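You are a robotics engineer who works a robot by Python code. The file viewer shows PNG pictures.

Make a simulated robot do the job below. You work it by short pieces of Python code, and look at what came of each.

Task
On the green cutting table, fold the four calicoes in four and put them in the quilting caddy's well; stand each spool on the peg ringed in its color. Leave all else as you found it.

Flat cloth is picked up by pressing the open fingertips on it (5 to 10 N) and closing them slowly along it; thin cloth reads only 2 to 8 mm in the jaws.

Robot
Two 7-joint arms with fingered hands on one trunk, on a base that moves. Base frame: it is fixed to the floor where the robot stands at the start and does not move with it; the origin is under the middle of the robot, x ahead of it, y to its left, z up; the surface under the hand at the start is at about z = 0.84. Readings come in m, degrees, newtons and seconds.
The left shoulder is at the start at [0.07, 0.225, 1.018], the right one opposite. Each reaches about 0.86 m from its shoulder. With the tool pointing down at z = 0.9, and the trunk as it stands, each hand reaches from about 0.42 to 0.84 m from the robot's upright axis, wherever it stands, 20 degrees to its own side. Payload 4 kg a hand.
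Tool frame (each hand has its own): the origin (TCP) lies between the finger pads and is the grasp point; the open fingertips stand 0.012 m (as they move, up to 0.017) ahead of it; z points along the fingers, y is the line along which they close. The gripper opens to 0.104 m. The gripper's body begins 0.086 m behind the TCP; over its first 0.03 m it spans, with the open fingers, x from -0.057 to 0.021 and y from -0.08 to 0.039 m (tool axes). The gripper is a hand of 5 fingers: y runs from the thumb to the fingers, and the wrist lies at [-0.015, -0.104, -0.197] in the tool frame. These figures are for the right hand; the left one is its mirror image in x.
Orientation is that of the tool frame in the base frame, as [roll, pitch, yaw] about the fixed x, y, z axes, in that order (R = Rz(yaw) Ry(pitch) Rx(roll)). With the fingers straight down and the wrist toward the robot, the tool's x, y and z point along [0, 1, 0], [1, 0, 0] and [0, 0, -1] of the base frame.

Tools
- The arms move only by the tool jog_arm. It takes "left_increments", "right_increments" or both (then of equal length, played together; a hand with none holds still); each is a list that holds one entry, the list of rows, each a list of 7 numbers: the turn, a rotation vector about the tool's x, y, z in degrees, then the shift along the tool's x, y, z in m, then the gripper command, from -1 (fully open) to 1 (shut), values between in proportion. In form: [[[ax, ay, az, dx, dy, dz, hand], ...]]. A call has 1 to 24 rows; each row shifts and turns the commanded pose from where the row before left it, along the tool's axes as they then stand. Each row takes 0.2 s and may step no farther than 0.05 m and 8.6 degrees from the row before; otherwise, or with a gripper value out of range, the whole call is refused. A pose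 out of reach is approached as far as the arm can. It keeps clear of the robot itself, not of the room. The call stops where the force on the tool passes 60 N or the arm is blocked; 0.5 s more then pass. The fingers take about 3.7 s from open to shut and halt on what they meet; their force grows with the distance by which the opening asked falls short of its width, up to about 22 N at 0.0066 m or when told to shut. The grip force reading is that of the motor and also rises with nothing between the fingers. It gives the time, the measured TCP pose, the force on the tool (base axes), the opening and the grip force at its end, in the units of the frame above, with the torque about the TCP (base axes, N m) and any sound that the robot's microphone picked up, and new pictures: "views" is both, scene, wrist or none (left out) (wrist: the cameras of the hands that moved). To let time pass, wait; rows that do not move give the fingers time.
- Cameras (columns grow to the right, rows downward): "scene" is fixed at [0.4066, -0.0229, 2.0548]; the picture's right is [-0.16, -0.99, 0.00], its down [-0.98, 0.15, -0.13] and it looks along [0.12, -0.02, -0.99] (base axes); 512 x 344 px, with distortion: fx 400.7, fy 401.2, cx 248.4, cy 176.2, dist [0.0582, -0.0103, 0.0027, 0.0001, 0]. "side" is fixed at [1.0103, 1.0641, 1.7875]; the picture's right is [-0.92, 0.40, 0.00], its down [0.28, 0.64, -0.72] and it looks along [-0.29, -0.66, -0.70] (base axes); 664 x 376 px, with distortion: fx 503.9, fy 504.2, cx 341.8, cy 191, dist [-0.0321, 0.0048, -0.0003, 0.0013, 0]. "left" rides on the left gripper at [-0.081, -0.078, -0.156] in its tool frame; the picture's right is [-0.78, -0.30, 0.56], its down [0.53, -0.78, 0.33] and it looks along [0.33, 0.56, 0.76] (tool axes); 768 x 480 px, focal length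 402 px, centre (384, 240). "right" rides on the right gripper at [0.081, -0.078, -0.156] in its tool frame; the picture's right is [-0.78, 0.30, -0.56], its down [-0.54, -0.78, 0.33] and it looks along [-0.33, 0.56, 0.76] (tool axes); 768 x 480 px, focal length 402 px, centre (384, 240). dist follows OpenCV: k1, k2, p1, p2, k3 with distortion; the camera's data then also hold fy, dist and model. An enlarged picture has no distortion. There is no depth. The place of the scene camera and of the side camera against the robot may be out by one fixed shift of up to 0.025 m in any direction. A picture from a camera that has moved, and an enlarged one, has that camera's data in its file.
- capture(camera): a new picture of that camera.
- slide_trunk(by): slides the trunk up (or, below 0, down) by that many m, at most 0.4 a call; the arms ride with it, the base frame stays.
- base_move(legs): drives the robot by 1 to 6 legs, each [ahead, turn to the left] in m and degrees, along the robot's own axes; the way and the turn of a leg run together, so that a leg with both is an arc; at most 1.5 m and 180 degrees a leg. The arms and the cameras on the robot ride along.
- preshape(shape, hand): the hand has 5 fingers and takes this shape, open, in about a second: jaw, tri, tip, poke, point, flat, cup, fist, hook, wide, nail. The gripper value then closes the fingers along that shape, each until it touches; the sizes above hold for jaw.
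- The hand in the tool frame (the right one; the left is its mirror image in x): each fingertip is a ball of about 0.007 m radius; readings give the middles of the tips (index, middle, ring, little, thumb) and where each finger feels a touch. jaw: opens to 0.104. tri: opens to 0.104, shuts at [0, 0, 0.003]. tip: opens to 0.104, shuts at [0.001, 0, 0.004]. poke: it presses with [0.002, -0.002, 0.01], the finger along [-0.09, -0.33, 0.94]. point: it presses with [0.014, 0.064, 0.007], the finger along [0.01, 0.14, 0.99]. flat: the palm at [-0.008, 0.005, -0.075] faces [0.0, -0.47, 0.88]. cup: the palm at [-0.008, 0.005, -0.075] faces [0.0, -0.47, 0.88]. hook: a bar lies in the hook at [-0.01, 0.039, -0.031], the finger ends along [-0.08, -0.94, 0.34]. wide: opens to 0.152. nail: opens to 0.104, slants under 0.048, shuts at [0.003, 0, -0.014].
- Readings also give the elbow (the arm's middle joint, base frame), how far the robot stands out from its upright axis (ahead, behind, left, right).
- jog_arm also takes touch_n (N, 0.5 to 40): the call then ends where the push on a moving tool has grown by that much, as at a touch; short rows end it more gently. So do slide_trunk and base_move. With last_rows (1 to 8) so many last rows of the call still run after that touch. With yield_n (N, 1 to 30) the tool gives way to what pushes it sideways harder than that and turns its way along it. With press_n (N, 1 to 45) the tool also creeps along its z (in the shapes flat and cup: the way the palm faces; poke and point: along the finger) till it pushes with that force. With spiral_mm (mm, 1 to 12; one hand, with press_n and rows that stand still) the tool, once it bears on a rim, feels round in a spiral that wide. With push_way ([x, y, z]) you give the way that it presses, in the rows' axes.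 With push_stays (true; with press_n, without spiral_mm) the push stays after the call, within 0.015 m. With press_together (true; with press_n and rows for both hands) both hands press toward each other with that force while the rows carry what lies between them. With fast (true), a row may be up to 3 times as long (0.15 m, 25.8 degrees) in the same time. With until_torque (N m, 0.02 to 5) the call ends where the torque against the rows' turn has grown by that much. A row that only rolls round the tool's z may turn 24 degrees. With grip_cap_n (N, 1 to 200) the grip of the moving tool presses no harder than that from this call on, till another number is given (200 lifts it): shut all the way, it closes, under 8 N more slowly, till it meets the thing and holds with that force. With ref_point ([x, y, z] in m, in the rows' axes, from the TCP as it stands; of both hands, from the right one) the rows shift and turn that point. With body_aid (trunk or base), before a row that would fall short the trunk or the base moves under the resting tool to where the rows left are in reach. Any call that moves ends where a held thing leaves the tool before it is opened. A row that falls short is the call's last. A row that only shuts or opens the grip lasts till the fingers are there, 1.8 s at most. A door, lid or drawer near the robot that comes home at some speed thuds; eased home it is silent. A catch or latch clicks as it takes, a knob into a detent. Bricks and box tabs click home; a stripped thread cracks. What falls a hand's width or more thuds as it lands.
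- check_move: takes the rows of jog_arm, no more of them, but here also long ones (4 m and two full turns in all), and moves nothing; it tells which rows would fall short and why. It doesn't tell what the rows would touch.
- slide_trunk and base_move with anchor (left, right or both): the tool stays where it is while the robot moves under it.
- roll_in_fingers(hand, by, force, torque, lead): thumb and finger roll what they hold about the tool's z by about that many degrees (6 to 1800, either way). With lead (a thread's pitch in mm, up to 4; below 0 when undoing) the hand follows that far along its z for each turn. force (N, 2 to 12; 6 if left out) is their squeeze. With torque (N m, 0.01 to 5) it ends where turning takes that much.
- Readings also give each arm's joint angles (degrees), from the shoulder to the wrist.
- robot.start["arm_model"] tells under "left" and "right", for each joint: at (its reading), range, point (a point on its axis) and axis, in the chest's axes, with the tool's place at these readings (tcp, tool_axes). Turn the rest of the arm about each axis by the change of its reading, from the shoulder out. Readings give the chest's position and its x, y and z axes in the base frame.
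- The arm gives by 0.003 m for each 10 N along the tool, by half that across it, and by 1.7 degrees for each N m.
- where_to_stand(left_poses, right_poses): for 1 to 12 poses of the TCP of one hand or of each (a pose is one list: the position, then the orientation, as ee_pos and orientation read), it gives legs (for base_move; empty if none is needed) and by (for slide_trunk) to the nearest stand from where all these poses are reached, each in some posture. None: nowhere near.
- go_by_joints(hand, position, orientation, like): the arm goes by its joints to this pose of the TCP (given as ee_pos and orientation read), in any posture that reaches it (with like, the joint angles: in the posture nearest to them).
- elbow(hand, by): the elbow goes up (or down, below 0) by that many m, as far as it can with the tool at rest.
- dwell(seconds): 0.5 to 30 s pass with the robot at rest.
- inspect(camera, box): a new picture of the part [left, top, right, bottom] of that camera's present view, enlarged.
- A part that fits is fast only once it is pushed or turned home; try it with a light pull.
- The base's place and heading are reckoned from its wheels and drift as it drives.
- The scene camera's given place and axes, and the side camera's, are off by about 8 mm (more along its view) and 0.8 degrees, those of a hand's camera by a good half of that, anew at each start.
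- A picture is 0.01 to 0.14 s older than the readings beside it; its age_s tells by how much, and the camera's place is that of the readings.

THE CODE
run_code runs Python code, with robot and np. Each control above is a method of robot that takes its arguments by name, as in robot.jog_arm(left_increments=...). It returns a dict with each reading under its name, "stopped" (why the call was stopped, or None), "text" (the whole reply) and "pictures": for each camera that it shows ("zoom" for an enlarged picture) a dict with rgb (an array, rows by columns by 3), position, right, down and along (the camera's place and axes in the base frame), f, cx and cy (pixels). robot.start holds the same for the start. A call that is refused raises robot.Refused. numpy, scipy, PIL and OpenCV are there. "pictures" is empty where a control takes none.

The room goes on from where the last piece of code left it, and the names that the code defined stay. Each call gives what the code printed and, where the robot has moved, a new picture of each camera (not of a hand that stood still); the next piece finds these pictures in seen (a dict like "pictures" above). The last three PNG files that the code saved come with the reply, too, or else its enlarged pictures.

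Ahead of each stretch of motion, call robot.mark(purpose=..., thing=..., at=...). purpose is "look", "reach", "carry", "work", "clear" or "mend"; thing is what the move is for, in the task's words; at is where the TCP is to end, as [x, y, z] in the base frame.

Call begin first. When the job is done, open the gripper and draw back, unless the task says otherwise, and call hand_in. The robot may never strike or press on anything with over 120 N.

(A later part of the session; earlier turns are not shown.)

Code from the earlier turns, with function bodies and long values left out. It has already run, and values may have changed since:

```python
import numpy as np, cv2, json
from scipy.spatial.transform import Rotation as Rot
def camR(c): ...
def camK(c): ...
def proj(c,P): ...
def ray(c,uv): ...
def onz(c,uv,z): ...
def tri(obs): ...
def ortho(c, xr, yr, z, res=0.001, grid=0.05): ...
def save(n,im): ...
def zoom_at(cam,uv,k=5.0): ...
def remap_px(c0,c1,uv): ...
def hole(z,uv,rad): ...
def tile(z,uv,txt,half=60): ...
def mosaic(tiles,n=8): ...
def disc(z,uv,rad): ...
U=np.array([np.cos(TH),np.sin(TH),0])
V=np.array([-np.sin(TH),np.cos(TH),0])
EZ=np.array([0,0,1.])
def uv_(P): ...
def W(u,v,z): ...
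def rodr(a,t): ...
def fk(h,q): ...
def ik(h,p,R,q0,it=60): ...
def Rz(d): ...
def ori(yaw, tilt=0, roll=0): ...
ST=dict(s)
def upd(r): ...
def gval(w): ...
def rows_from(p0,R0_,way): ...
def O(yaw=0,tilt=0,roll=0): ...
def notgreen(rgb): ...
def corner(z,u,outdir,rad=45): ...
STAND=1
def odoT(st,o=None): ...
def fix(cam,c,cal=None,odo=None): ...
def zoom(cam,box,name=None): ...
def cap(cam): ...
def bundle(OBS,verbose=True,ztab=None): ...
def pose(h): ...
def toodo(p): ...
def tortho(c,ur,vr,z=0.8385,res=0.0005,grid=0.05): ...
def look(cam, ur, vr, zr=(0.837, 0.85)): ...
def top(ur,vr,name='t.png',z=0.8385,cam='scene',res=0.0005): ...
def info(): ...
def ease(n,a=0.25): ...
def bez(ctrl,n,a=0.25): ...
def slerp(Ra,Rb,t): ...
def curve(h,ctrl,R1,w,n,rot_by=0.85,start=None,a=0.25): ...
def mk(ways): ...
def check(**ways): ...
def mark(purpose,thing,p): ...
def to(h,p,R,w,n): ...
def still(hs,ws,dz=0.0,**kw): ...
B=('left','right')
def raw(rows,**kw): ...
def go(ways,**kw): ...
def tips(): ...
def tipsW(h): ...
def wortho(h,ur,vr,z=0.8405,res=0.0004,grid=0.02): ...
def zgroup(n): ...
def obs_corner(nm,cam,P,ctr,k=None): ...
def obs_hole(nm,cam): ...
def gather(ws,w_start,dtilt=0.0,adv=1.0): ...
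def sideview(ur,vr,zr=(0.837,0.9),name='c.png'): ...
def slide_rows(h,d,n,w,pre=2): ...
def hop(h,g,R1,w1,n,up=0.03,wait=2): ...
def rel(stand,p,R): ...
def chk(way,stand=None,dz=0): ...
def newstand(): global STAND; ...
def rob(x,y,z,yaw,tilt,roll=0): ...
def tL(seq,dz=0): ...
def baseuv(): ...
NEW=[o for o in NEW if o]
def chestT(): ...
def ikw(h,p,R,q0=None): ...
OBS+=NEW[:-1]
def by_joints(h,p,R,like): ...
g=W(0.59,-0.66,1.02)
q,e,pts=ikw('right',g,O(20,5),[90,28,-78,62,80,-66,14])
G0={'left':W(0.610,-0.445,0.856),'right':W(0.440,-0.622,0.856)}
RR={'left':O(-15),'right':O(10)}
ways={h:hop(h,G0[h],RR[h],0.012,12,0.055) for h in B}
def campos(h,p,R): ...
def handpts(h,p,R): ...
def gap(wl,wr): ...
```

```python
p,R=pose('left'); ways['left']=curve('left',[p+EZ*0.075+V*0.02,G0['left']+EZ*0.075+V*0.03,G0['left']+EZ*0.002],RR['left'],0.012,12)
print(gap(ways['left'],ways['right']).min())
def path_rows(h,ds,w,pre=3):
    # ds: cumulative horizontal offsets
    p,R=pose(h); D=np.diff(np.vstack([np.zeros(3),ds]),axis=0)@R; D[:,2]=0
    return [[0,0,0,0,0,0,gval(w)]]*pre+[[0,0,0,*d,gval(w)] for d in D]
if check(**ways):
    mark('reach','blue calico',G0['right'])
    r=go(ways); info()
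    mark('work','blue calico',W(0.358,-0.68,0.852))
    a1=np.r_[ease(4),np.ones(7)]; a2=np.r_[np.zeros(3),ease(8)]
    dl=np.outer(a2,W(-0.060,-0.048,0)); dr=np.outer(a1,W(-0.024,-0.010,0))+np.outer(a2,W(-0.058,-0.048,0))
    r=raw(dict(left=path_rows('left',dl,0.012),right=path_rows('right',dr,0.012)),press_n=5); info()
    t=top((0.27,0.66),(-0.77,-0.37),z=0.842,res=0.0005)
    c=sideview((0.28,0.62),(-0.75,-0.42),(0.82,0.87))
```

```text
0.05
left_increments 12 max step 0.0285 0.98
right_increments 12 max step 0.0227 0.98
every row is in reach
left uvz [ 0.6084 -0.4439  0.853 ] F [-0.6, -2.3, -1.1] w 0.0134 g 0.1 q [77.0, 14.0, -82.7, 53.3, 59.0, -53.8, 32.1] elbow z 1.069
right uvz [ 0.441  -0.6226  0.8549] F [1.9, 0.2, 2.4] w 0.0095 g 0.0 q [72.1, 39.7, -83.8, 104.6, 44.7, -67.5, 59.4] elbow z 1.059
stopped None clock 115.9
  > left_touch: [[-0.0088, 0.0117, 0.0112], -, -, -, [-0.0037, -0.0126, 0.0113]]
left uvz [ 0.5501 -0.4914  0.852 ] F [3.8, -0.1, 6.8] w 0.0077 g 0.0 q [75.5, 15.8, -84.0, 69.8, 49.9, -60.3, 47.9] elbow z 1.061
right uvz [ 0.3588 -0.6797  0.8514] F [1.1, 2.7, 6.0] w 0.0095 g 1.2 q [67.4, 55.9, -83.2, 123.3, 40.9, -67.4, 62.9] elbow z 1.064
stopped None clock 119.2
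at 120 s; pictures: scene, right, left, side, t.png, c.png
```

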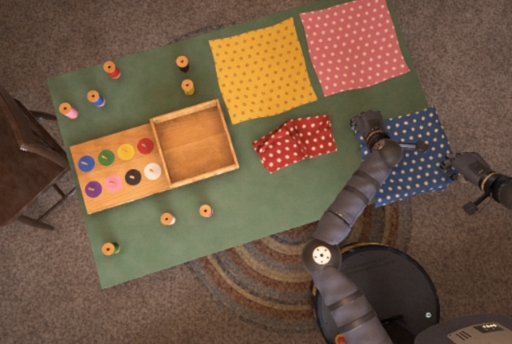

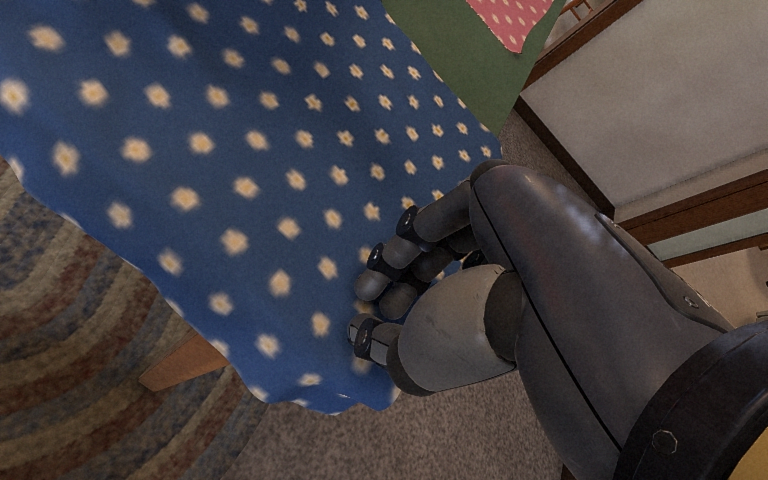

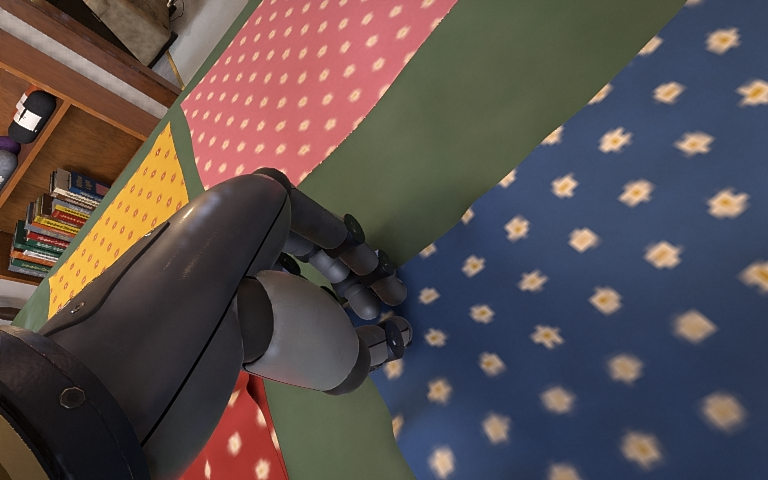

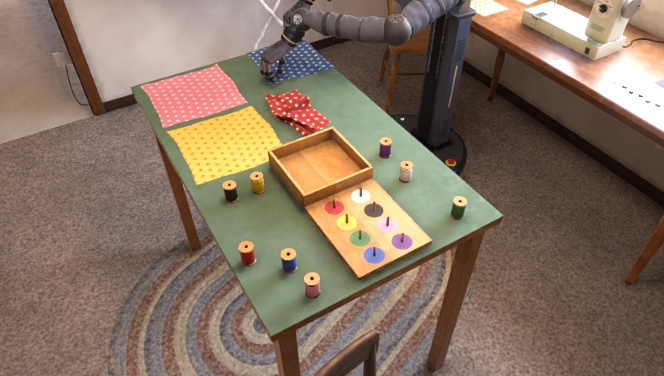

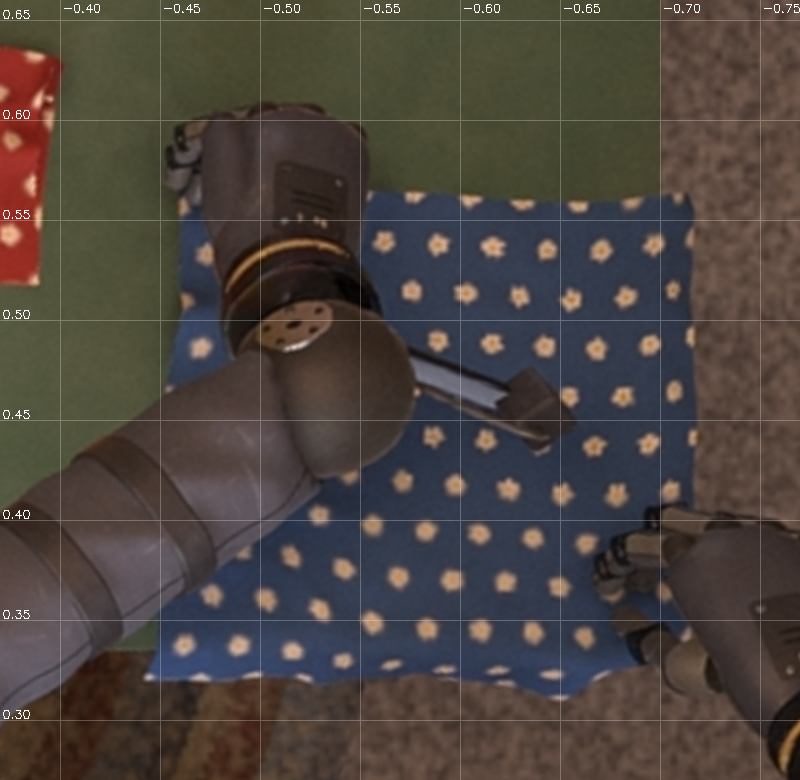

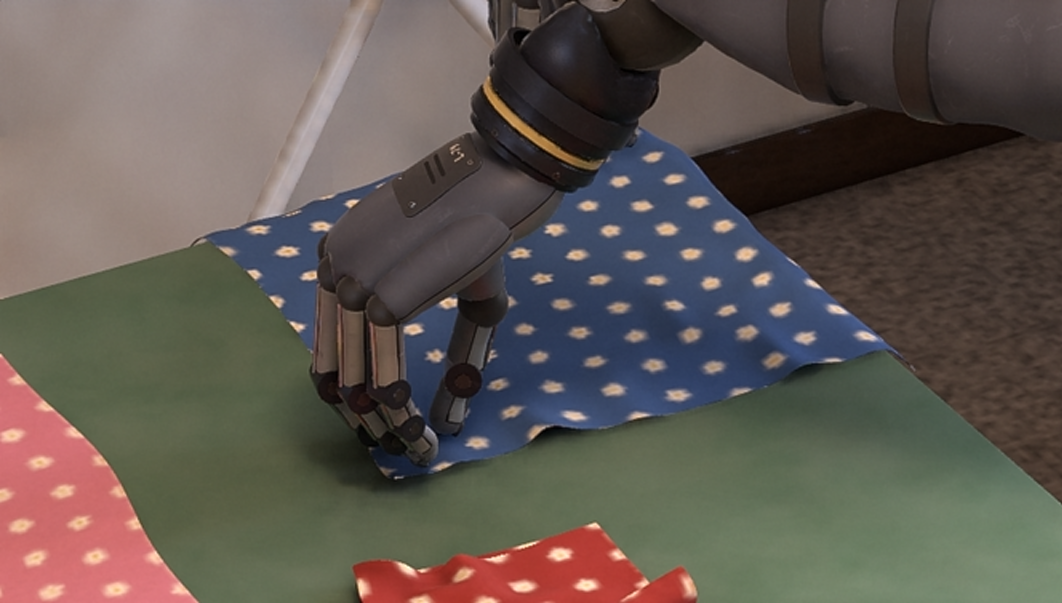

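```python
a=fix('right',zoom('right',[130,250,450,450])); save('a.png',a['rgb'])
b=look('scene',(0.29,0.38),(-0.74,-0.58),(0.80,0.84)); save('b.png',cv2.resize(b['rgb'],None,fx=2,fy=2,interpolation=cv2.INTER_CUBIC))
c=look('side',(0.30,0.36),(-0.48,-0.42),(0.80,0.845)); save('c.png',cv2.resize(c['rgb'],None,fx=1.5,fy=1.5,interpolation=cv2.INTER_CUBIC))
```

```text
at 120 s; pictures: a.png, b.png, c.png
```

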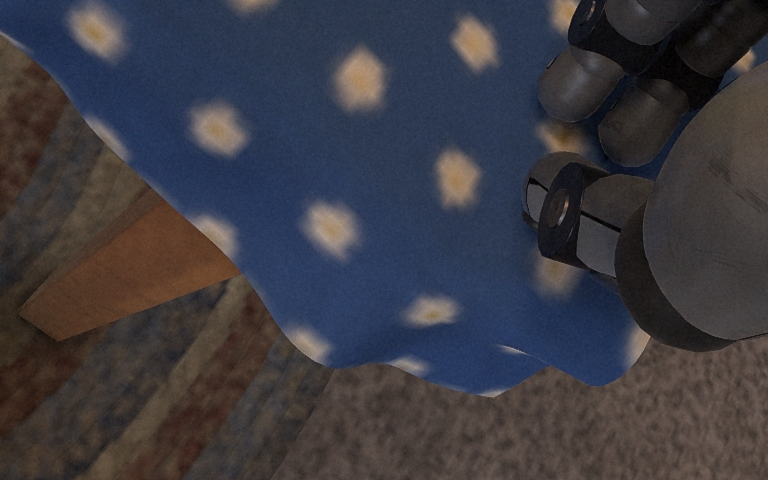

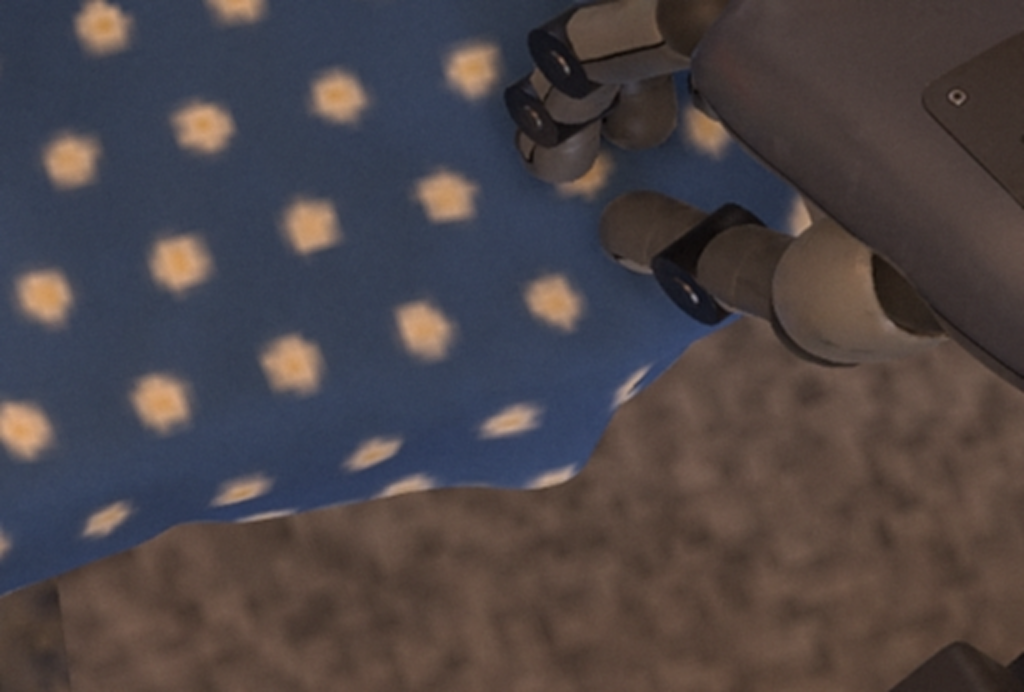

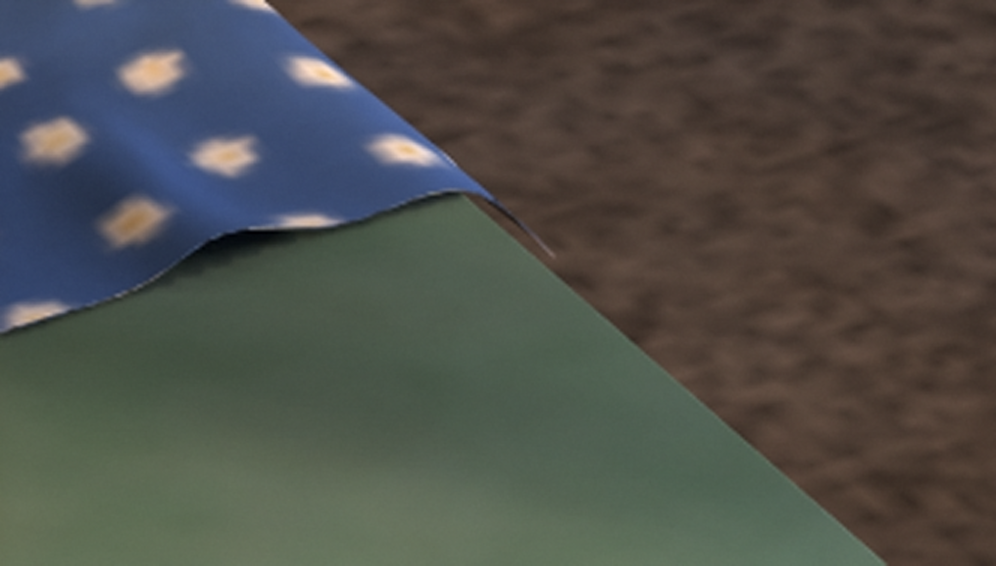

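```python
def tips_model(h,w):
    g=w/2+0.0075; sx=1 if h=='right' else -1
    return np.array([[0.006*sx,g,0.004],[-0.011*sx,g,0.004],[-0.028*sx,g,0],[-0.043*sx,g+0.002,-0.013],[0,-g,0.003]])
def from_thumb(T,R,w): return T-R@np.array([0,-(w/2+0.0075),0.003])
def wofg(g): return (1-g)*0.052
def show(h,way):
    for p,R,g in way:
        t=p+tips_model(h,wofg(g))@R.T; print(h[0],'thumb',np.r_[uv_(t[4]),t[4,2]].round(3),'mid',np.r_[uv_(t[1]),t[1,2]].round(3),'w %.3f'%wofg(g))
WP=0.072
RP={'left':O(-8,70),'right':O(8,70)}
TP={'left':W(0.285,-0.463,0.778),'right':W(0.285,-0.682,0.778)}
G0={h:from_thumb(TP[h],RP[h],WP) for h in B}
ways={}
for h in B:
    p,R=pose(h); g=G0[h]
    ctrl=[p+EZ*0.07,W(0.30,g@V,0.97),W(0.24,g@V,0.88),g-U*0.03,g] if h=='left' else [p+EZ*0.07,W(0.29,g@V,0.95),W(0.24,g@V,0.88),g-U*0.03,g]
    ways[h]=curve(h,ctrl,RP[h],[0.008]*3+[WP]*15,18,rot_by=0.9)
    show(h,ways[h])
print(gap(ways['left'],ways['right']).min())
check(**ways)
```

```text
l thumb [ 0.538 -0.488  0.855] mid [ 0.563 -0.484  0.856] w 0.008
l thumb [ 0.533 -0.488  0.865] mid [ 0.558 -0.483  0.867] w 0.008
l thumb [ 0.521 -0.487  0.876] mid [ 0.546 -0.482  0.881] w 0.008
l thumb [ 0.472 -0.478  0.878] mid [ 0.556 -0.487  0.904] w 0.072
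l thumb [ 0.45  -0.476  0.885] mid [ 0.532 -0.484  0.916] w 0.072
l thumb [ 0.427 -0.474  0.889] mid [ 0.506 -0.481  0.926] w 0.072
l thumb [ 0.404 -0.472  0.89 ] mid [ 0.48  -0.478  0.933] w 0.072
l thumb [ 0.381 -0.471  0.89 ] mid [ 0.454 -0.475  0.939] w 0.072
l thumb [ 0.358 -0.469  0.887] mid [ 0.427 -0.472  0.941] w 0.072
l thumb [ 0.335 -0.467  0.882] mid [ 0.4   -0.469  0.941] w 0.072
l thumb [ 0.313 -0.466  0.874] mid [ 0.374 -0.467  0.938] w 0.072
l thumb [ 0.292 -0.464  0.864] mid [ 0.348 -0.464  0.932] w 0.072
l thumb [ 0.274 -0.463  0.848] mid [ 0.324 -0.461  0.92 ] w 0.072
l thumb [ 0.261 -0.463  0.828] mid [ 0.306 -0.459  0.903] w 0.072
l thumb [ 0.259 -0.462  0.804] mid [ 0.298 -0.458  0.882] w 0.072
l thumb [ 0.268 -0.463  0.786] mid [ 0.301 -0.457  0.867] w 0.072
l thumb [ 0.279 -0.463  0.779] mid [ 0.31  -0.456  0.861] w 0.072
l thumb [ 0.285 -0.463  0.778] mid [ 0.317 -0.456  0.859] w 0.072
r thumb [ 0.348 -0.682  0.851] mid [ 0.372 -0.688  0.852] w 0.008
r thumb [ 0.347 -0.682  0.857] mid [ 0.372 -0.688  0.86 ] w 0.008
r thumb [ 0.346 -0.682  0.866] mid [ 0.37  -0.689  0.871] w 0.008
r thumb [ 0.312 -0.687  0.868] mid [ 0.396 -0.683  0.893] w 0.072
r thumb [ 0.305 -0.686  0.877] mid [ 0.387 -0.684  0.908] w 0.072
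r thumb [ 0.296 -0.686  0.883] mid [ 0.375 -0.684  0.921] w 0.072
r thumb [ 0.284 -0.686  0.885] mid [ 0.36  -0.684  0.928] w 0.072
r thumb [ 0.272 -0.686  0.882] mid [ 0.345 -0.685  0.931] w 0.072
r thumb [ 0.261 -0.685  0.874] mid [ 0.33  -0.685  0.928] w 0.072
r thumb [ 0.253 -0.685  0.862] mid [ 0.318 -0.686  0.921] w 0.072
r thumb [ 0.248 -0.685  0.848] mid [ 0.308 -0.686  0.912] w 0.072
r thumb [ 0.246 -0.684  0.832] mid [ 0.302 -0.687  0.9  ] w 0.072
r thumb [ 0.248 -0.684  0.816] mid [ 0.298 -0.687  0.888] w 0.072
r thumb [ 0.254 -0.683  0.801] mid [ 0.299 -0.688  0.876] w 0.072
r thumb [ 0.264 -0.683  0.788] mid [ 0.303 -0.688  0.867] w 0.072
r thumb [ 0.274 -0.682  0.781] mid [ 0.307 -0.689  0.862] w 0.072
r thumb [ 0.281 -0.682  0.778] mid [ 0.313 -0.689  0.86 ] w 0.072
r thumb [ 0.285 -0.682  0.778] mid [ 0.317 -0.689  0.859] w 0.072
0.047
left_increments 18 max step 0.0252 4.33
right_increments 18 max step 0.0142 4.3
right hand would fall short: row 7, 8, 9, 10, 11 (row 7: joint 4 at its end (1 is at the shoulder); short by 0.012 m and 4.0 degrees; another posture of the arm reaches the last pose; with body_aid the robot looks for a place from which the rows are in reach)
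at 120 s; pictures: scene, side
```

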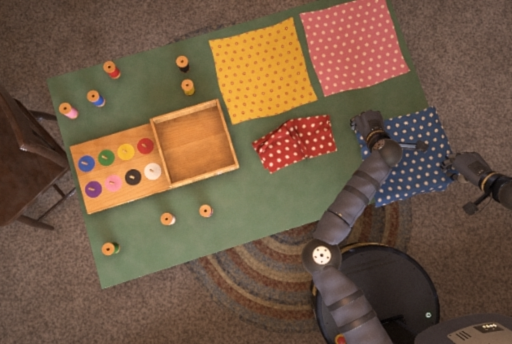

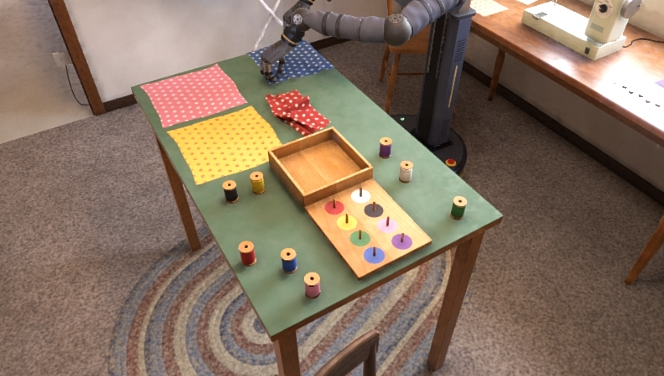

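```python
def cpose(h):
    p,R=pose(h); F=ST[h+'_contact_force'][2]
    return (p-EZ*0.0003*F if F>3.5 else p),R
def go(ways,**kw): return raw({h:rows_from(*cpose(h),w) for h,w in ways.items()},**kw)
def from_fing(Fp,R,w): return Fp-R@np.array([0,(w/2+0.0075),0.004])
def fing(h):
    p,R=pose(h); return p+R@np.array([0,ST[h+'_width']/2+0.0075,0.004])
def fing_curve(h,ctrl,R1,w1,n,wait=3,rot=(0.1,0.9),wrate=0.0052):
    p,R=pose(h); w0=ST[h+'_width']; P,e=bez([fing(h)]+list(ctrl),n); t=((np.arange(n)+1)/n-rot[0])/(rot[1]-rot[0]); Rs=slerp(R,R1,t)
    out=[]
    for i in range(n):
        w=w0+np.clip(w1-w0,-wrate*max(0,i+1-wait),wrate*max(0,i+1-wait))
        out.append((from_fing(P[i],Rs[i],w),Rs[i],gval(w0 if i<wait else w1)))
    return out
Fr=G0['right']+RP['right']@np.array([0,WP/2+0.0075,0.004])
ways['right']=fing_curve('right',[fing('right')+EZ*0.03,Fr+W(0.0,0,0.03),Fr],RP['right'],WP,18,wait=3,rot=(0.15,1.0))
for i in (1,3,5,7,9,11,13,15,17): 
    p,R,g=ways['right'][i]; w=min(WP,0.0095+0.0052*max(0,i-2)); t=p+tips_model('right',w)@R.T; print(i,np.r_[uv_(t[4]),t[4,2]].round(3),np.r_[uv_(t[1]),t[1,2]].round(3))
print(gap(ways['left'],ways['right']).min())
if check(**ways):
    mark('reach','blue calico',W(0.325,-0.68,0.845))
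    r=go(ways); info(); tips()
    for h in B: t=tipsW(h); print(h,np.c_[uv_(t),t[:,2]].round(3).tolist())
```

```text
1 [ 0.346 -0.682  0.852] [ 0.372 -0.688  0.852]
3 [ 0.338 -0.683  0.858] [ 0.369 -0.688  0.86 ]
5 [ 0.322 -0.684  0.858] [ 0.362 -0.688  0.868]
7 [ 0.305 -0.685  0.854] [ 0.353 -0.688  0.874]
9 [ 0.29  -0.686  0.844] [ 0.342 -0.688  0.877]
11 [ 0.277 -0.686  0.829] [ 0.331 -0.689  0.876]
13 [ 0.269 -0.686  0.808] [ 0.321 -0.689  0.871]
15 [ 0.273 -0.684  0.788] [ 0.317 -0.689  0.863]
17 [ 0.285 -0.682  0.778] [ 0.317 -0.689  0.859]
0.047
left_increments 18 max step 0.0252 4.33
right_increments 18 max step 0.0087 4.56
every row is in reach
left uvz [ 0.2956 -0.4655  0.8196] F [-0.6, 1.2, 0.1] w 0.0713 g 0.0 q [35.5, 29.3, -107.2, 109.3, -77.5, -96.0, 105.9] elbow z 0.893
right uvz [ 0.2968 -0.6809  0.8195] F [3.9, 1.2, 2.0] w 0.0744 g 0.0 q [26.6, 55.1, -95.4, 114.6, -87.8, -81.5, 123.8] elbow z 0.955
stopped None clock 125.0
left [[-0.0061, 0.0429, 0.0045], [0.0112, 0.0426, 0.0042], [0.027, 0.0434, 0.0002], [-0.0002, -0.0439, 0.0029]] [110.7, 0.1, 90.2] [-0.36, -0.13, -0.39]
right [[0.0056, 0.0423, 0.0051], [-0.0111, 0.0436, 0.0042], [-0.0283, 0.0431, 0.0013], [0.0, -0.0442, 0.003]] [110.7, 0.1, 106.5] [-0.13, -0.06, -0.08]
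left [[0.314, -0.474, 0.858], [0.316, -0.457, 0.858], [0.315, -0.441, 0.86], [0.305, -0.424, 0.866], [0.283, -0.464, 0.778]]
right [[0.316, -0.672, 0.857], [0.318, -0.689, 0.859], [0.317, -0.706, 0.859], [0.307, -0.723, 0.867], [0.284, -0.683, 0.777]]
at 125 s; pictures: scene, right, left, side
```

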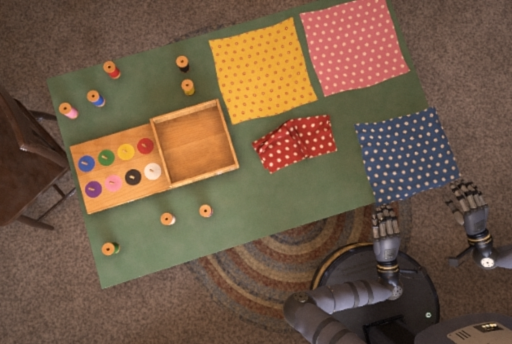

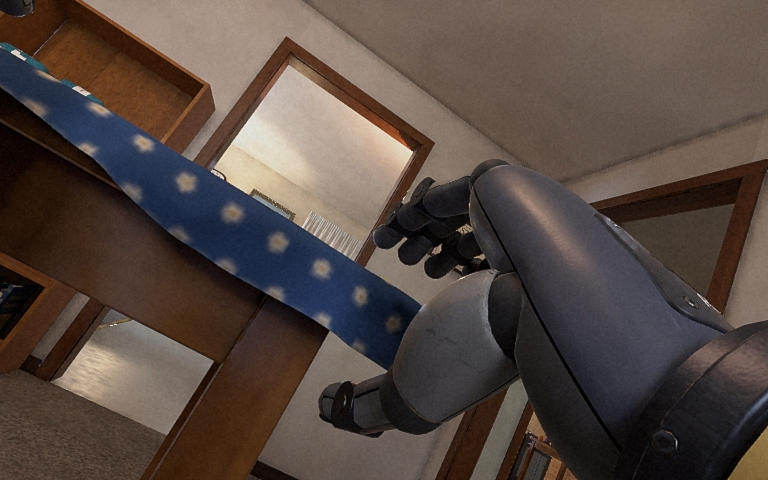

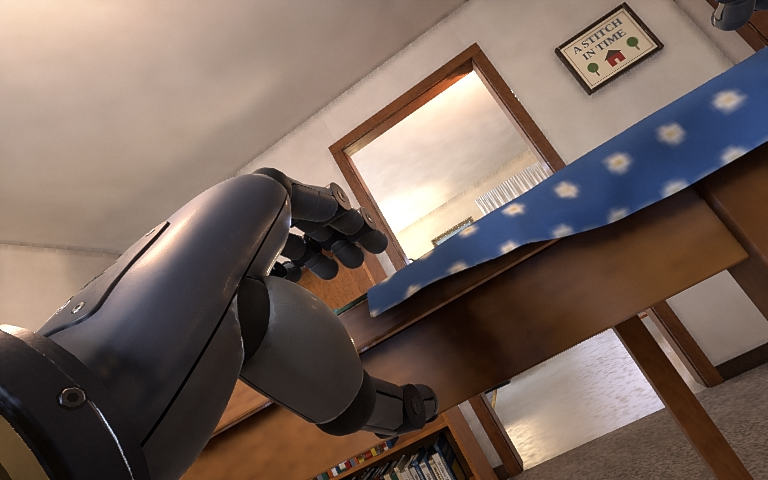

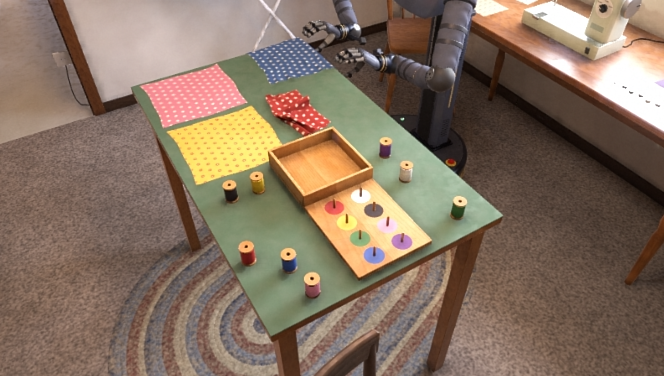

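```python
cl=fix('left',cap('left')); cr=fix('right',cap('right'))
P,e=tri([(cl,(373,317)),(c,np.array((555,258))/1.5)]); print('NL',uv_(P),P[2],e)
def onu(c,uv,u):
    d=ray(c,uv); t=(u-c['position']@U)/(d@U); P=c['position']+d*t[:,None]; return np.c_[uv_(P),P[:,2]]
for px,sp in(((274,297),(265,520)),((322,325),(405,492)),((274,297),(405,492)),((322,325),(552,484)),((357,349),(636,390)),((357,349),(552,484))):
    P,e=tri([(cr,px),(b,np.array(sp)/2)]); print(px,sp,uv_(P),P[2].round(4),e)
print(onu(cr,[(357,349),(388,370)],0.322))
a=zoom('right',[290,230,470,440]); save('a.png',a['rgb'])
t=top((0.27,0.60),(-0.77,-0.40),z=0.841,res=0.0004)
```

```text
NL [ 0.3185 -0.4493] 0.8242053196977 [array([-0.3,  1.6]), array([-1.9, -2.9])]
(274, 297) (265, 520) [ 0.3146 -0.6268] 0.7984 [array([-24.6,  -2.3]), array([30.5, -7.2])]
(322, 325) (405, 492) [ 0.3104 -0.6543] 0.7982 [array([-22. ,  -1.4]), array([29. , -3.5])]
(274, 297) (405, 492) [ 0.3128 -0.6386] 0.8037 [array([3.3, 0.3]), array([-3.9,  1.3])]
(322, 325) (552, 484) [ 0.3061 -0.6656] 0.8038 [array([5.6, 0.3]), array([-7.2,  1.3])]
(357, 349) (636, 390) [ 0.3186 -0.6897] 0.8017 [array([4.1, 0.1]), array([-5.7,  0.7])]
(357, 349) (552, 484) [ 0.3036 -0.6778] 0.7983 [array([-12.7,  -0.5]), array([17.1, -0.6])]
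[[ 0.322  -0.6887  0.8007]
 [ 0.322  -0.7095  0.7991]]
at 125 s; pictures: a.png, t.png
```

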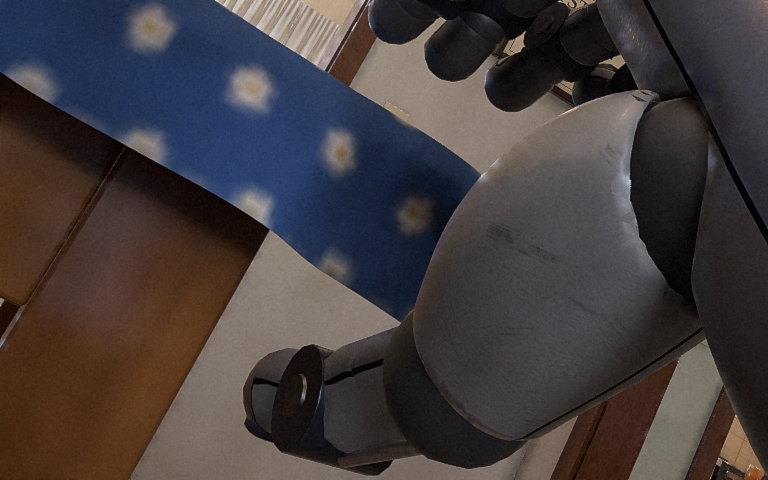

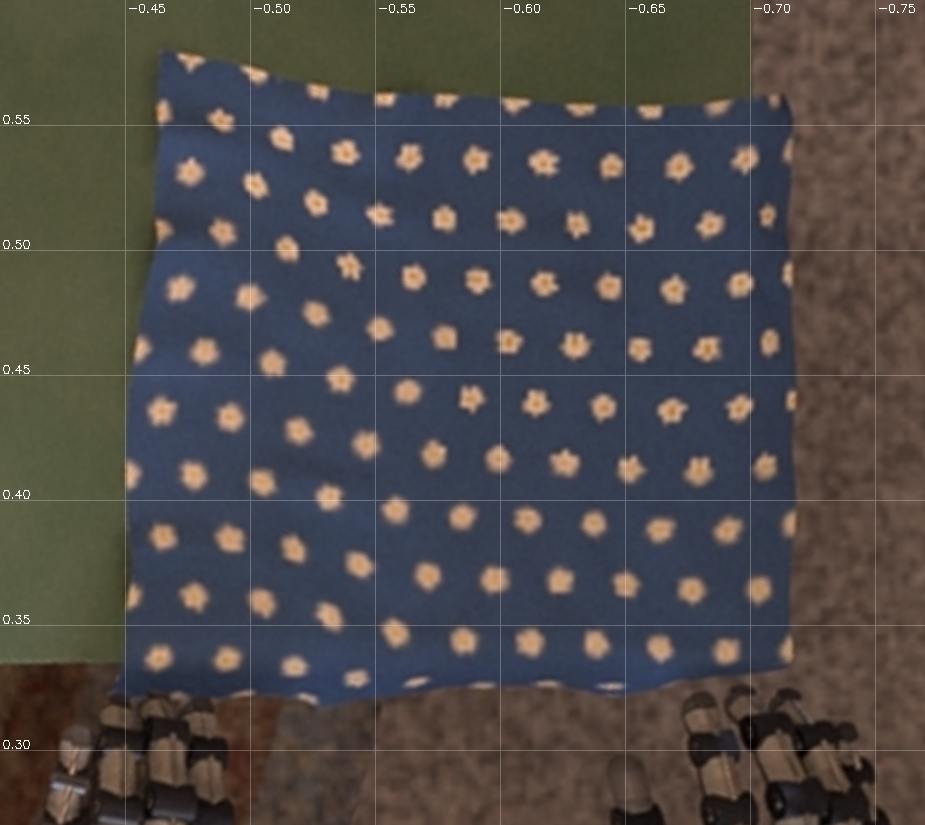

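```python
def scoop(h,R,base,inw,lat,deep,zs0=0.778,w0=0.072,end=0.008,zt=0.852):
    # base: point on the table's edge (z ignored), inw: unit vector into the table; offsets are along inw from the edge
    pts=[(-0.037,zs0,w0),(-0.022,zs0,w0),(-0.010+deep*0.4,zs0+0.001,w0),(-0.0125+deep,zs0+0.005,w0),(-0.0125+deep*0.6,zs0+0.011,w0-0.005),(-0.0125+deep*0.15,zs0+0.017,w0-0.010)]
    z=zs0+0.017; w=w0-0.010; n=int(round((zt-0.002-z)/0.0062))
    for i in range(n): pts.append((-0.0125,z+(zt-0.002-z)*(i+1)/n,w+(0.017-w)*(i+1)/n))
    pts+=[(-0.0125+end*0.5,zt,0.012),(-0.0125+end,zt,0.006),(-0.0125+end,zt,0),(-0.0125+end,zt,0)]
    b=np.array([base[0],base[1],0])
    return [(from_thumb(b+inw*a+EZ*z,R,w),R,gval(w)) for a,z,w in pts]
UE=0.335; VE=-0.7005
ways={'left':scoop('left',RP['left'],W(UE,-0.472,0),U,0,0.0,end=0.012),'right':scoop('right',RP['right'],W(UE,-0.683,0),U,0,0.011,end=0.004)}
if check(**ways):
    r=go(ways); info(); tips()
    a=zoom('left',[300,180,560,400]); save('a.png',a['rgb']); b=zoom('right',[210,180,470,400]); save('b.png',b['rgb'])
    t=top((0.27,0.60),(-0.77,-0.40),z=0.841,res=0.0004)
```

```text
left_increments 19 max step 0.0165 0.74
right_increments 19 max step 0.0164 0.71
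every row is in reach
left uvz [ 0.3333 -0.4716  0.8599] F [-0.6, 2.2, 1.8] w 0.0 g 22.3 q [40.5, 29.6, -103.5, 112.2, -72.5, -92.7, 103.0] elbow z 0.911
right uvz [ 0.3257 -0.6829  0.8596] F [2.2, 0.0, 2.3] w 0.0 g 22.0 q [30.9, 57.1, -92.6, 118.8, -83.2, -77.9, 121.5] elbow z 0.971
stopped None clock 130.0
left [[-0.0056, 0.0031, 0.004], [0.0106, 0.0014, 0.0052], [0.0271, -0.0011, -0.0005], [-0.0002, -0.0069, 0.004]] [109.7, -0.1, 90.6] [-0.17, -0.06, -0.36]
right [[0.0064, 0.0009, 0.0042], [-0.0123, 0.0029, 0.004], [-0.0281, -0.0002, 0.0008], [-0.0022, -0.004, 0.0031]] [109.7, 0.0, 106.1] [-0.04, -0.02, -0.03]
at 131 s; pictures: scene, right, left, side, a.png, b.png, t.png
```

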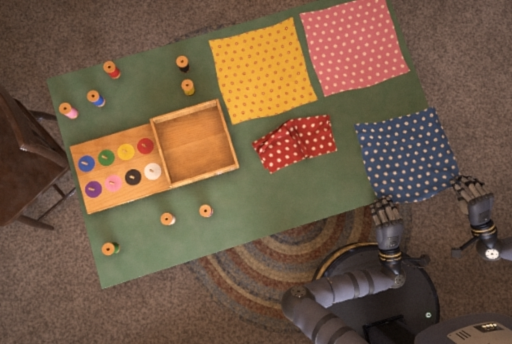

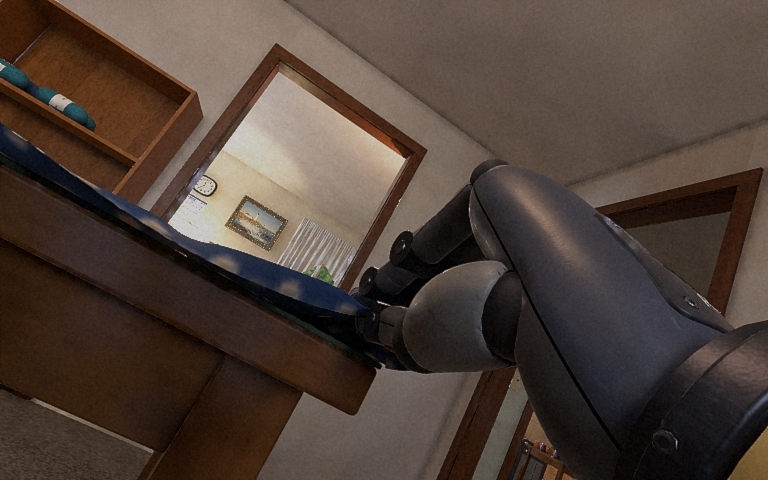

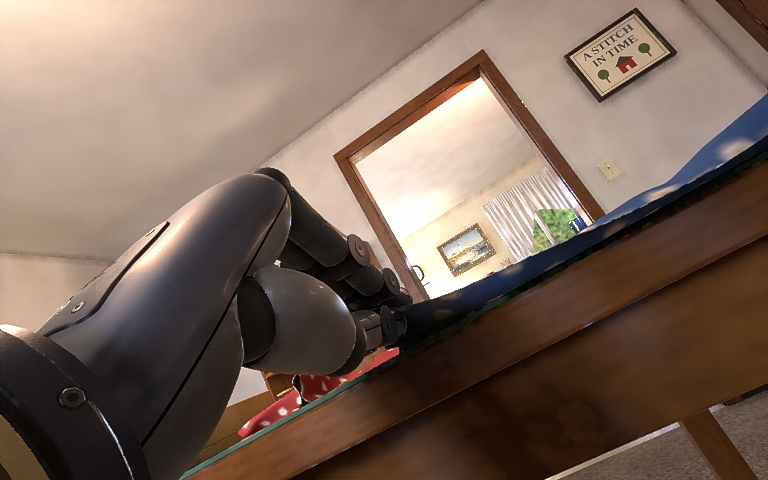

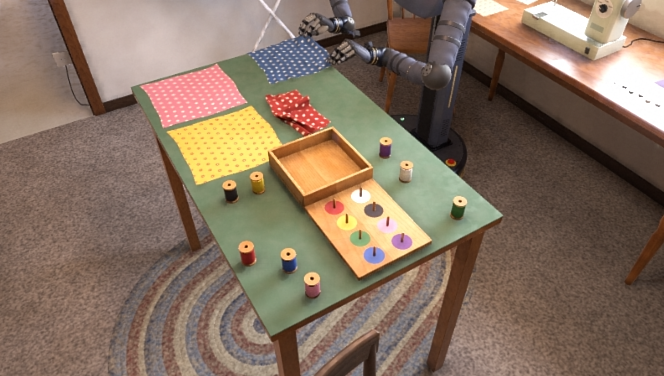

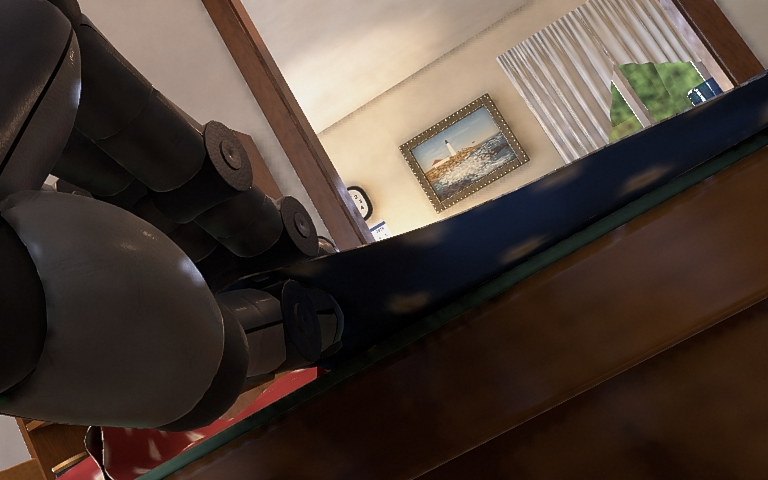

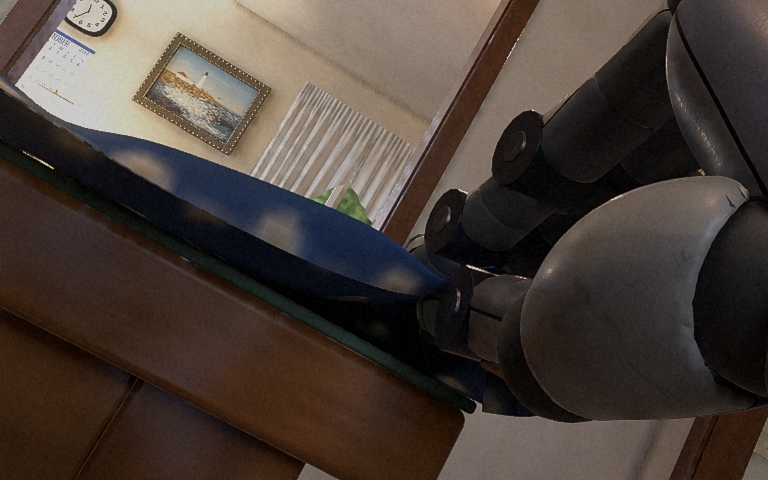

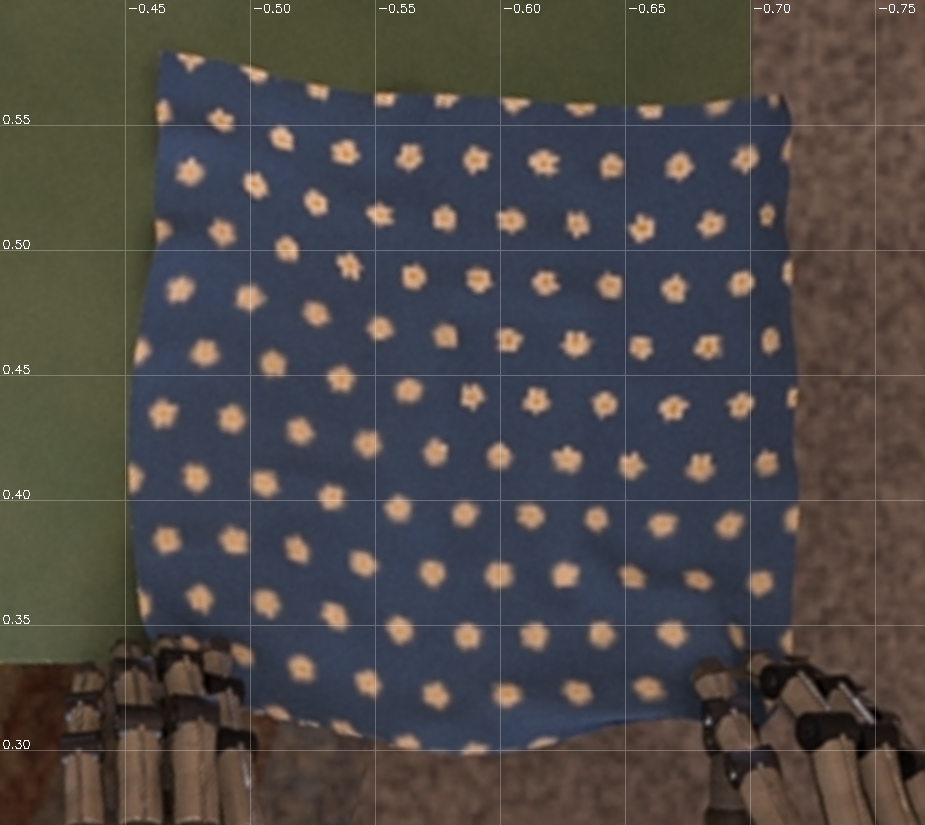

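```python
def fold_path(h,pend,R1,n,apex=0.088,w=0.0,rot=(0.0,0.9)):
    p,R=pose(h); e=ease(n,0.2); t=((np.arange(n)+1)/n-rot[0])/(rot[1]-rot[0]); Rs=slerp(R,R1,t); out=[]
    for i,s_ in enumerate(e):
        a=s_*np.pi; f=0.55*s_+0.45*(1-np.cos(a))/2
        q=p+(pend-p)*f; hz=(p[2]+(pend[2]-p[2])*f); q[2]=hz+(0.84+apex-(p[2]+pend[2])/2)*np.sin(a)**0.9
        out.append((q,Rs[i],gval(w)))
    return out
PE={'left':W(0.543,-0.482,0.864),'right':W(0.525,-0.692,0.864)}; RE={'left':O(-8,-22,-7),'right':O(4,-22,7)}
ways={h:fold_path(h,PE[h],RE[h],22) for h in B}
print(gap(ways['left'],ways['right']))
if check(**ways):
    mark('work','blue calico',PE['right'])
    r=go(ways); info()
    t=top((0.33,0.64),(-0.77,-0.40),z=0.843,res=0.0004)
    c=sideview((0.38,0.62),(-0.75,-0.42),(0.83,0.88))
```

```text
[0.042 0.043 0.043 0.044 0.044 0.044 0.044 0.044 0.044 0.043 0.043 0.042 0.042 0.041 0.04  0.039 0.038 0.037 0.036 0.035 0.035 0.035]
left_increments 22 max step 0.014 4.67
right_increments 22 max step 0.0134 4.67
every row is in reach
left uvz [ 0.5429 -0.4819  0.863 ] F [-0.7, -1.5, -0.8] w 0.0 g 22.2 q [73.7, 4.6, -63.5, 44.8, 58.7, -79.6, 32.2] elbow z 1.0551
right uvz [ 0.5251 -0.6919  0.8637] F [0.8, 1.7, -0.5] w 0.0 g 21.8 q [78.7, 28.3, -80.1, 60.0, 78.0, -73.2, 28.7] elbow z 1.084
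stopped None clock 139.8
at 140 s; pictures: scene, right, left, side, t.png, c.png
```

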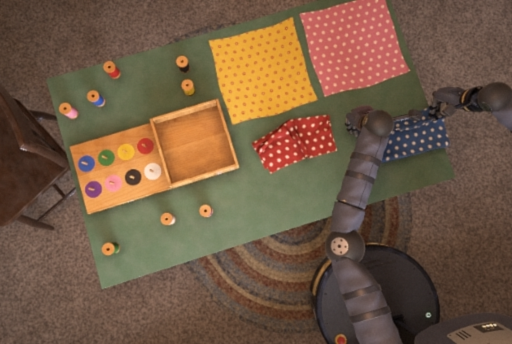

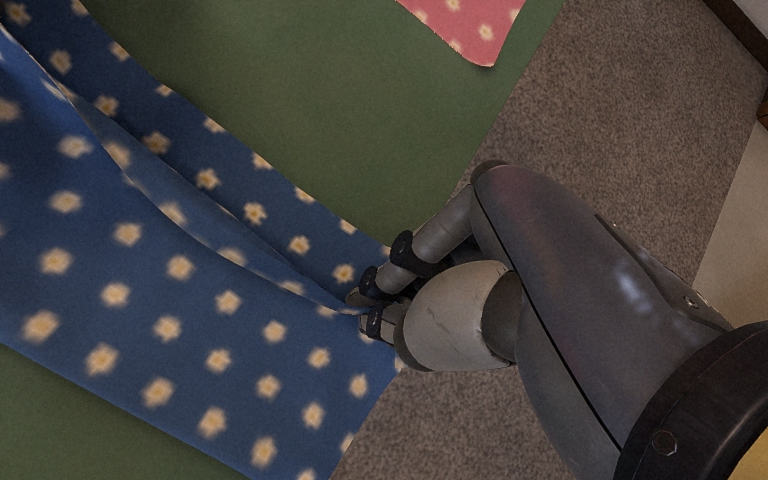

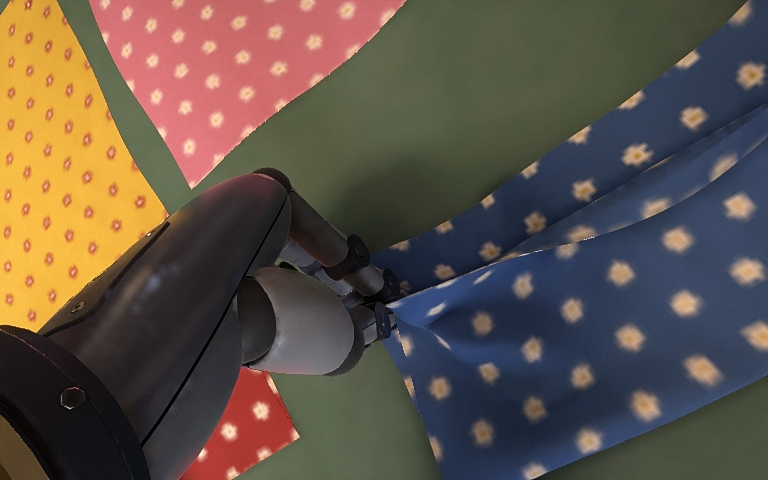

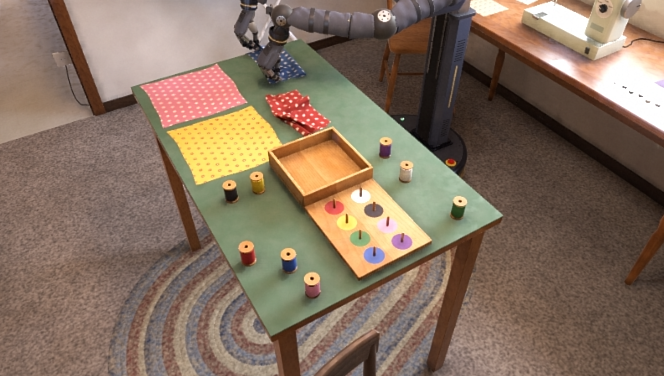

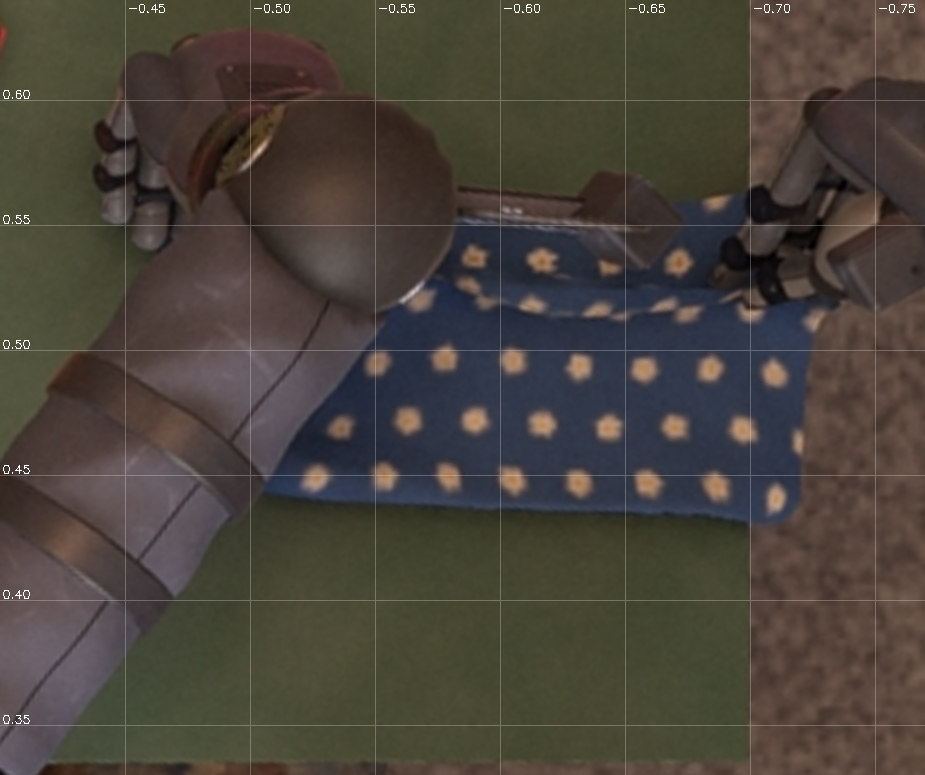

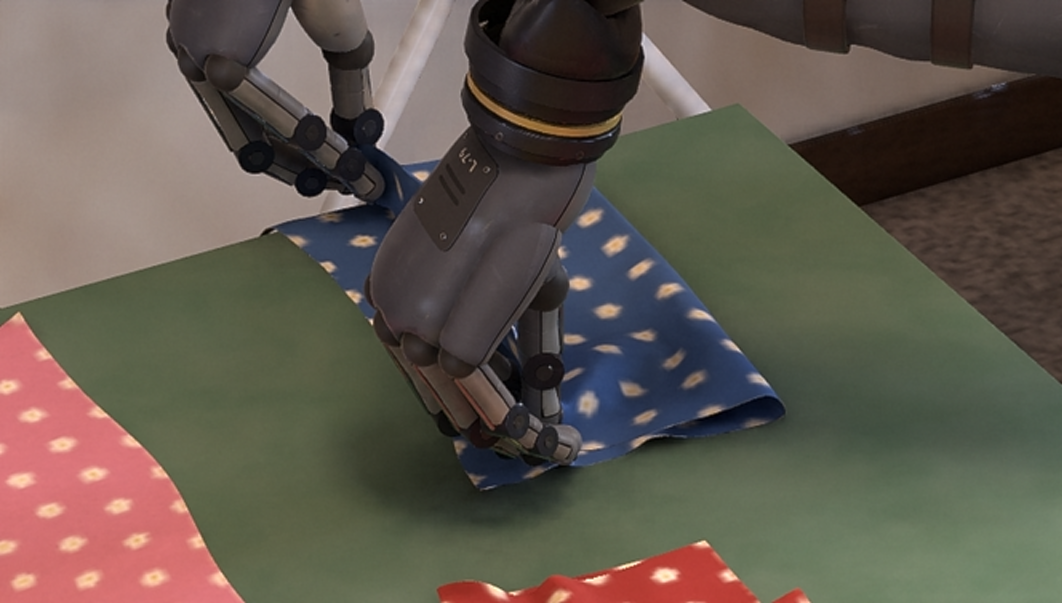

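```python
mark('clear','blue calico',W(0.58,-0.75,0.95))
ways={}
for h,du,g,R2 in(('left',0.006,W(0.56,-0.40,0.97),O(-20,0)),('right',0.010,W(0.56,-0.76,0.96),O(25,10))):
    p,R=pose(h); R1=Rot.from_rotvec(V*np.radians(6)).as_matrix()@R
    w=[(p+U*du*0.5+EZ*0.001,slerp(R,R1,0.5),1.0),(p+U*du+EZ*0.002,R1,1.0)]
    p1=w[-1][0]
    w+=[(p1,R1,gval(0.022))]*2+[(p1+W(a,0,b),R1,gval(0.022)) for a,b in((0.004,0.002),(0.012,0.005),(0.022,0.009),(0.031,0.016),(0.038,0.027))]
    w+=curve(h,[w[-1][0]+W(0.005,0,0.04),g],R2,0.05,8,rot_by=1.0,start=(w[-1][0],R1))
    ways[h]=w
print(gap(ways['left'],ways['right']).min())
if check(**ways):
    r=go(ways); info()
    t=top((0.33,0.64),(-0.77,-0.40),z=0.843,res=0.0004)
    c=sideview((0.38,0.62),(-0.75,-0.42),(0.83,0.88))
```

```text
0.034
left_increments 17 max step 0.0186 3.98
right_increments 17 max step 0.0156 5.5
left hand would fall short: row 7, 8, 9 (row 7: the arm is stretched; short by 0.006 m and 0.0 degrees; another posture of the arm reaches the last pose; with body_aid the robot looks for a place from which the rows are in reach)
at 140 s; pictures: scene, side
```

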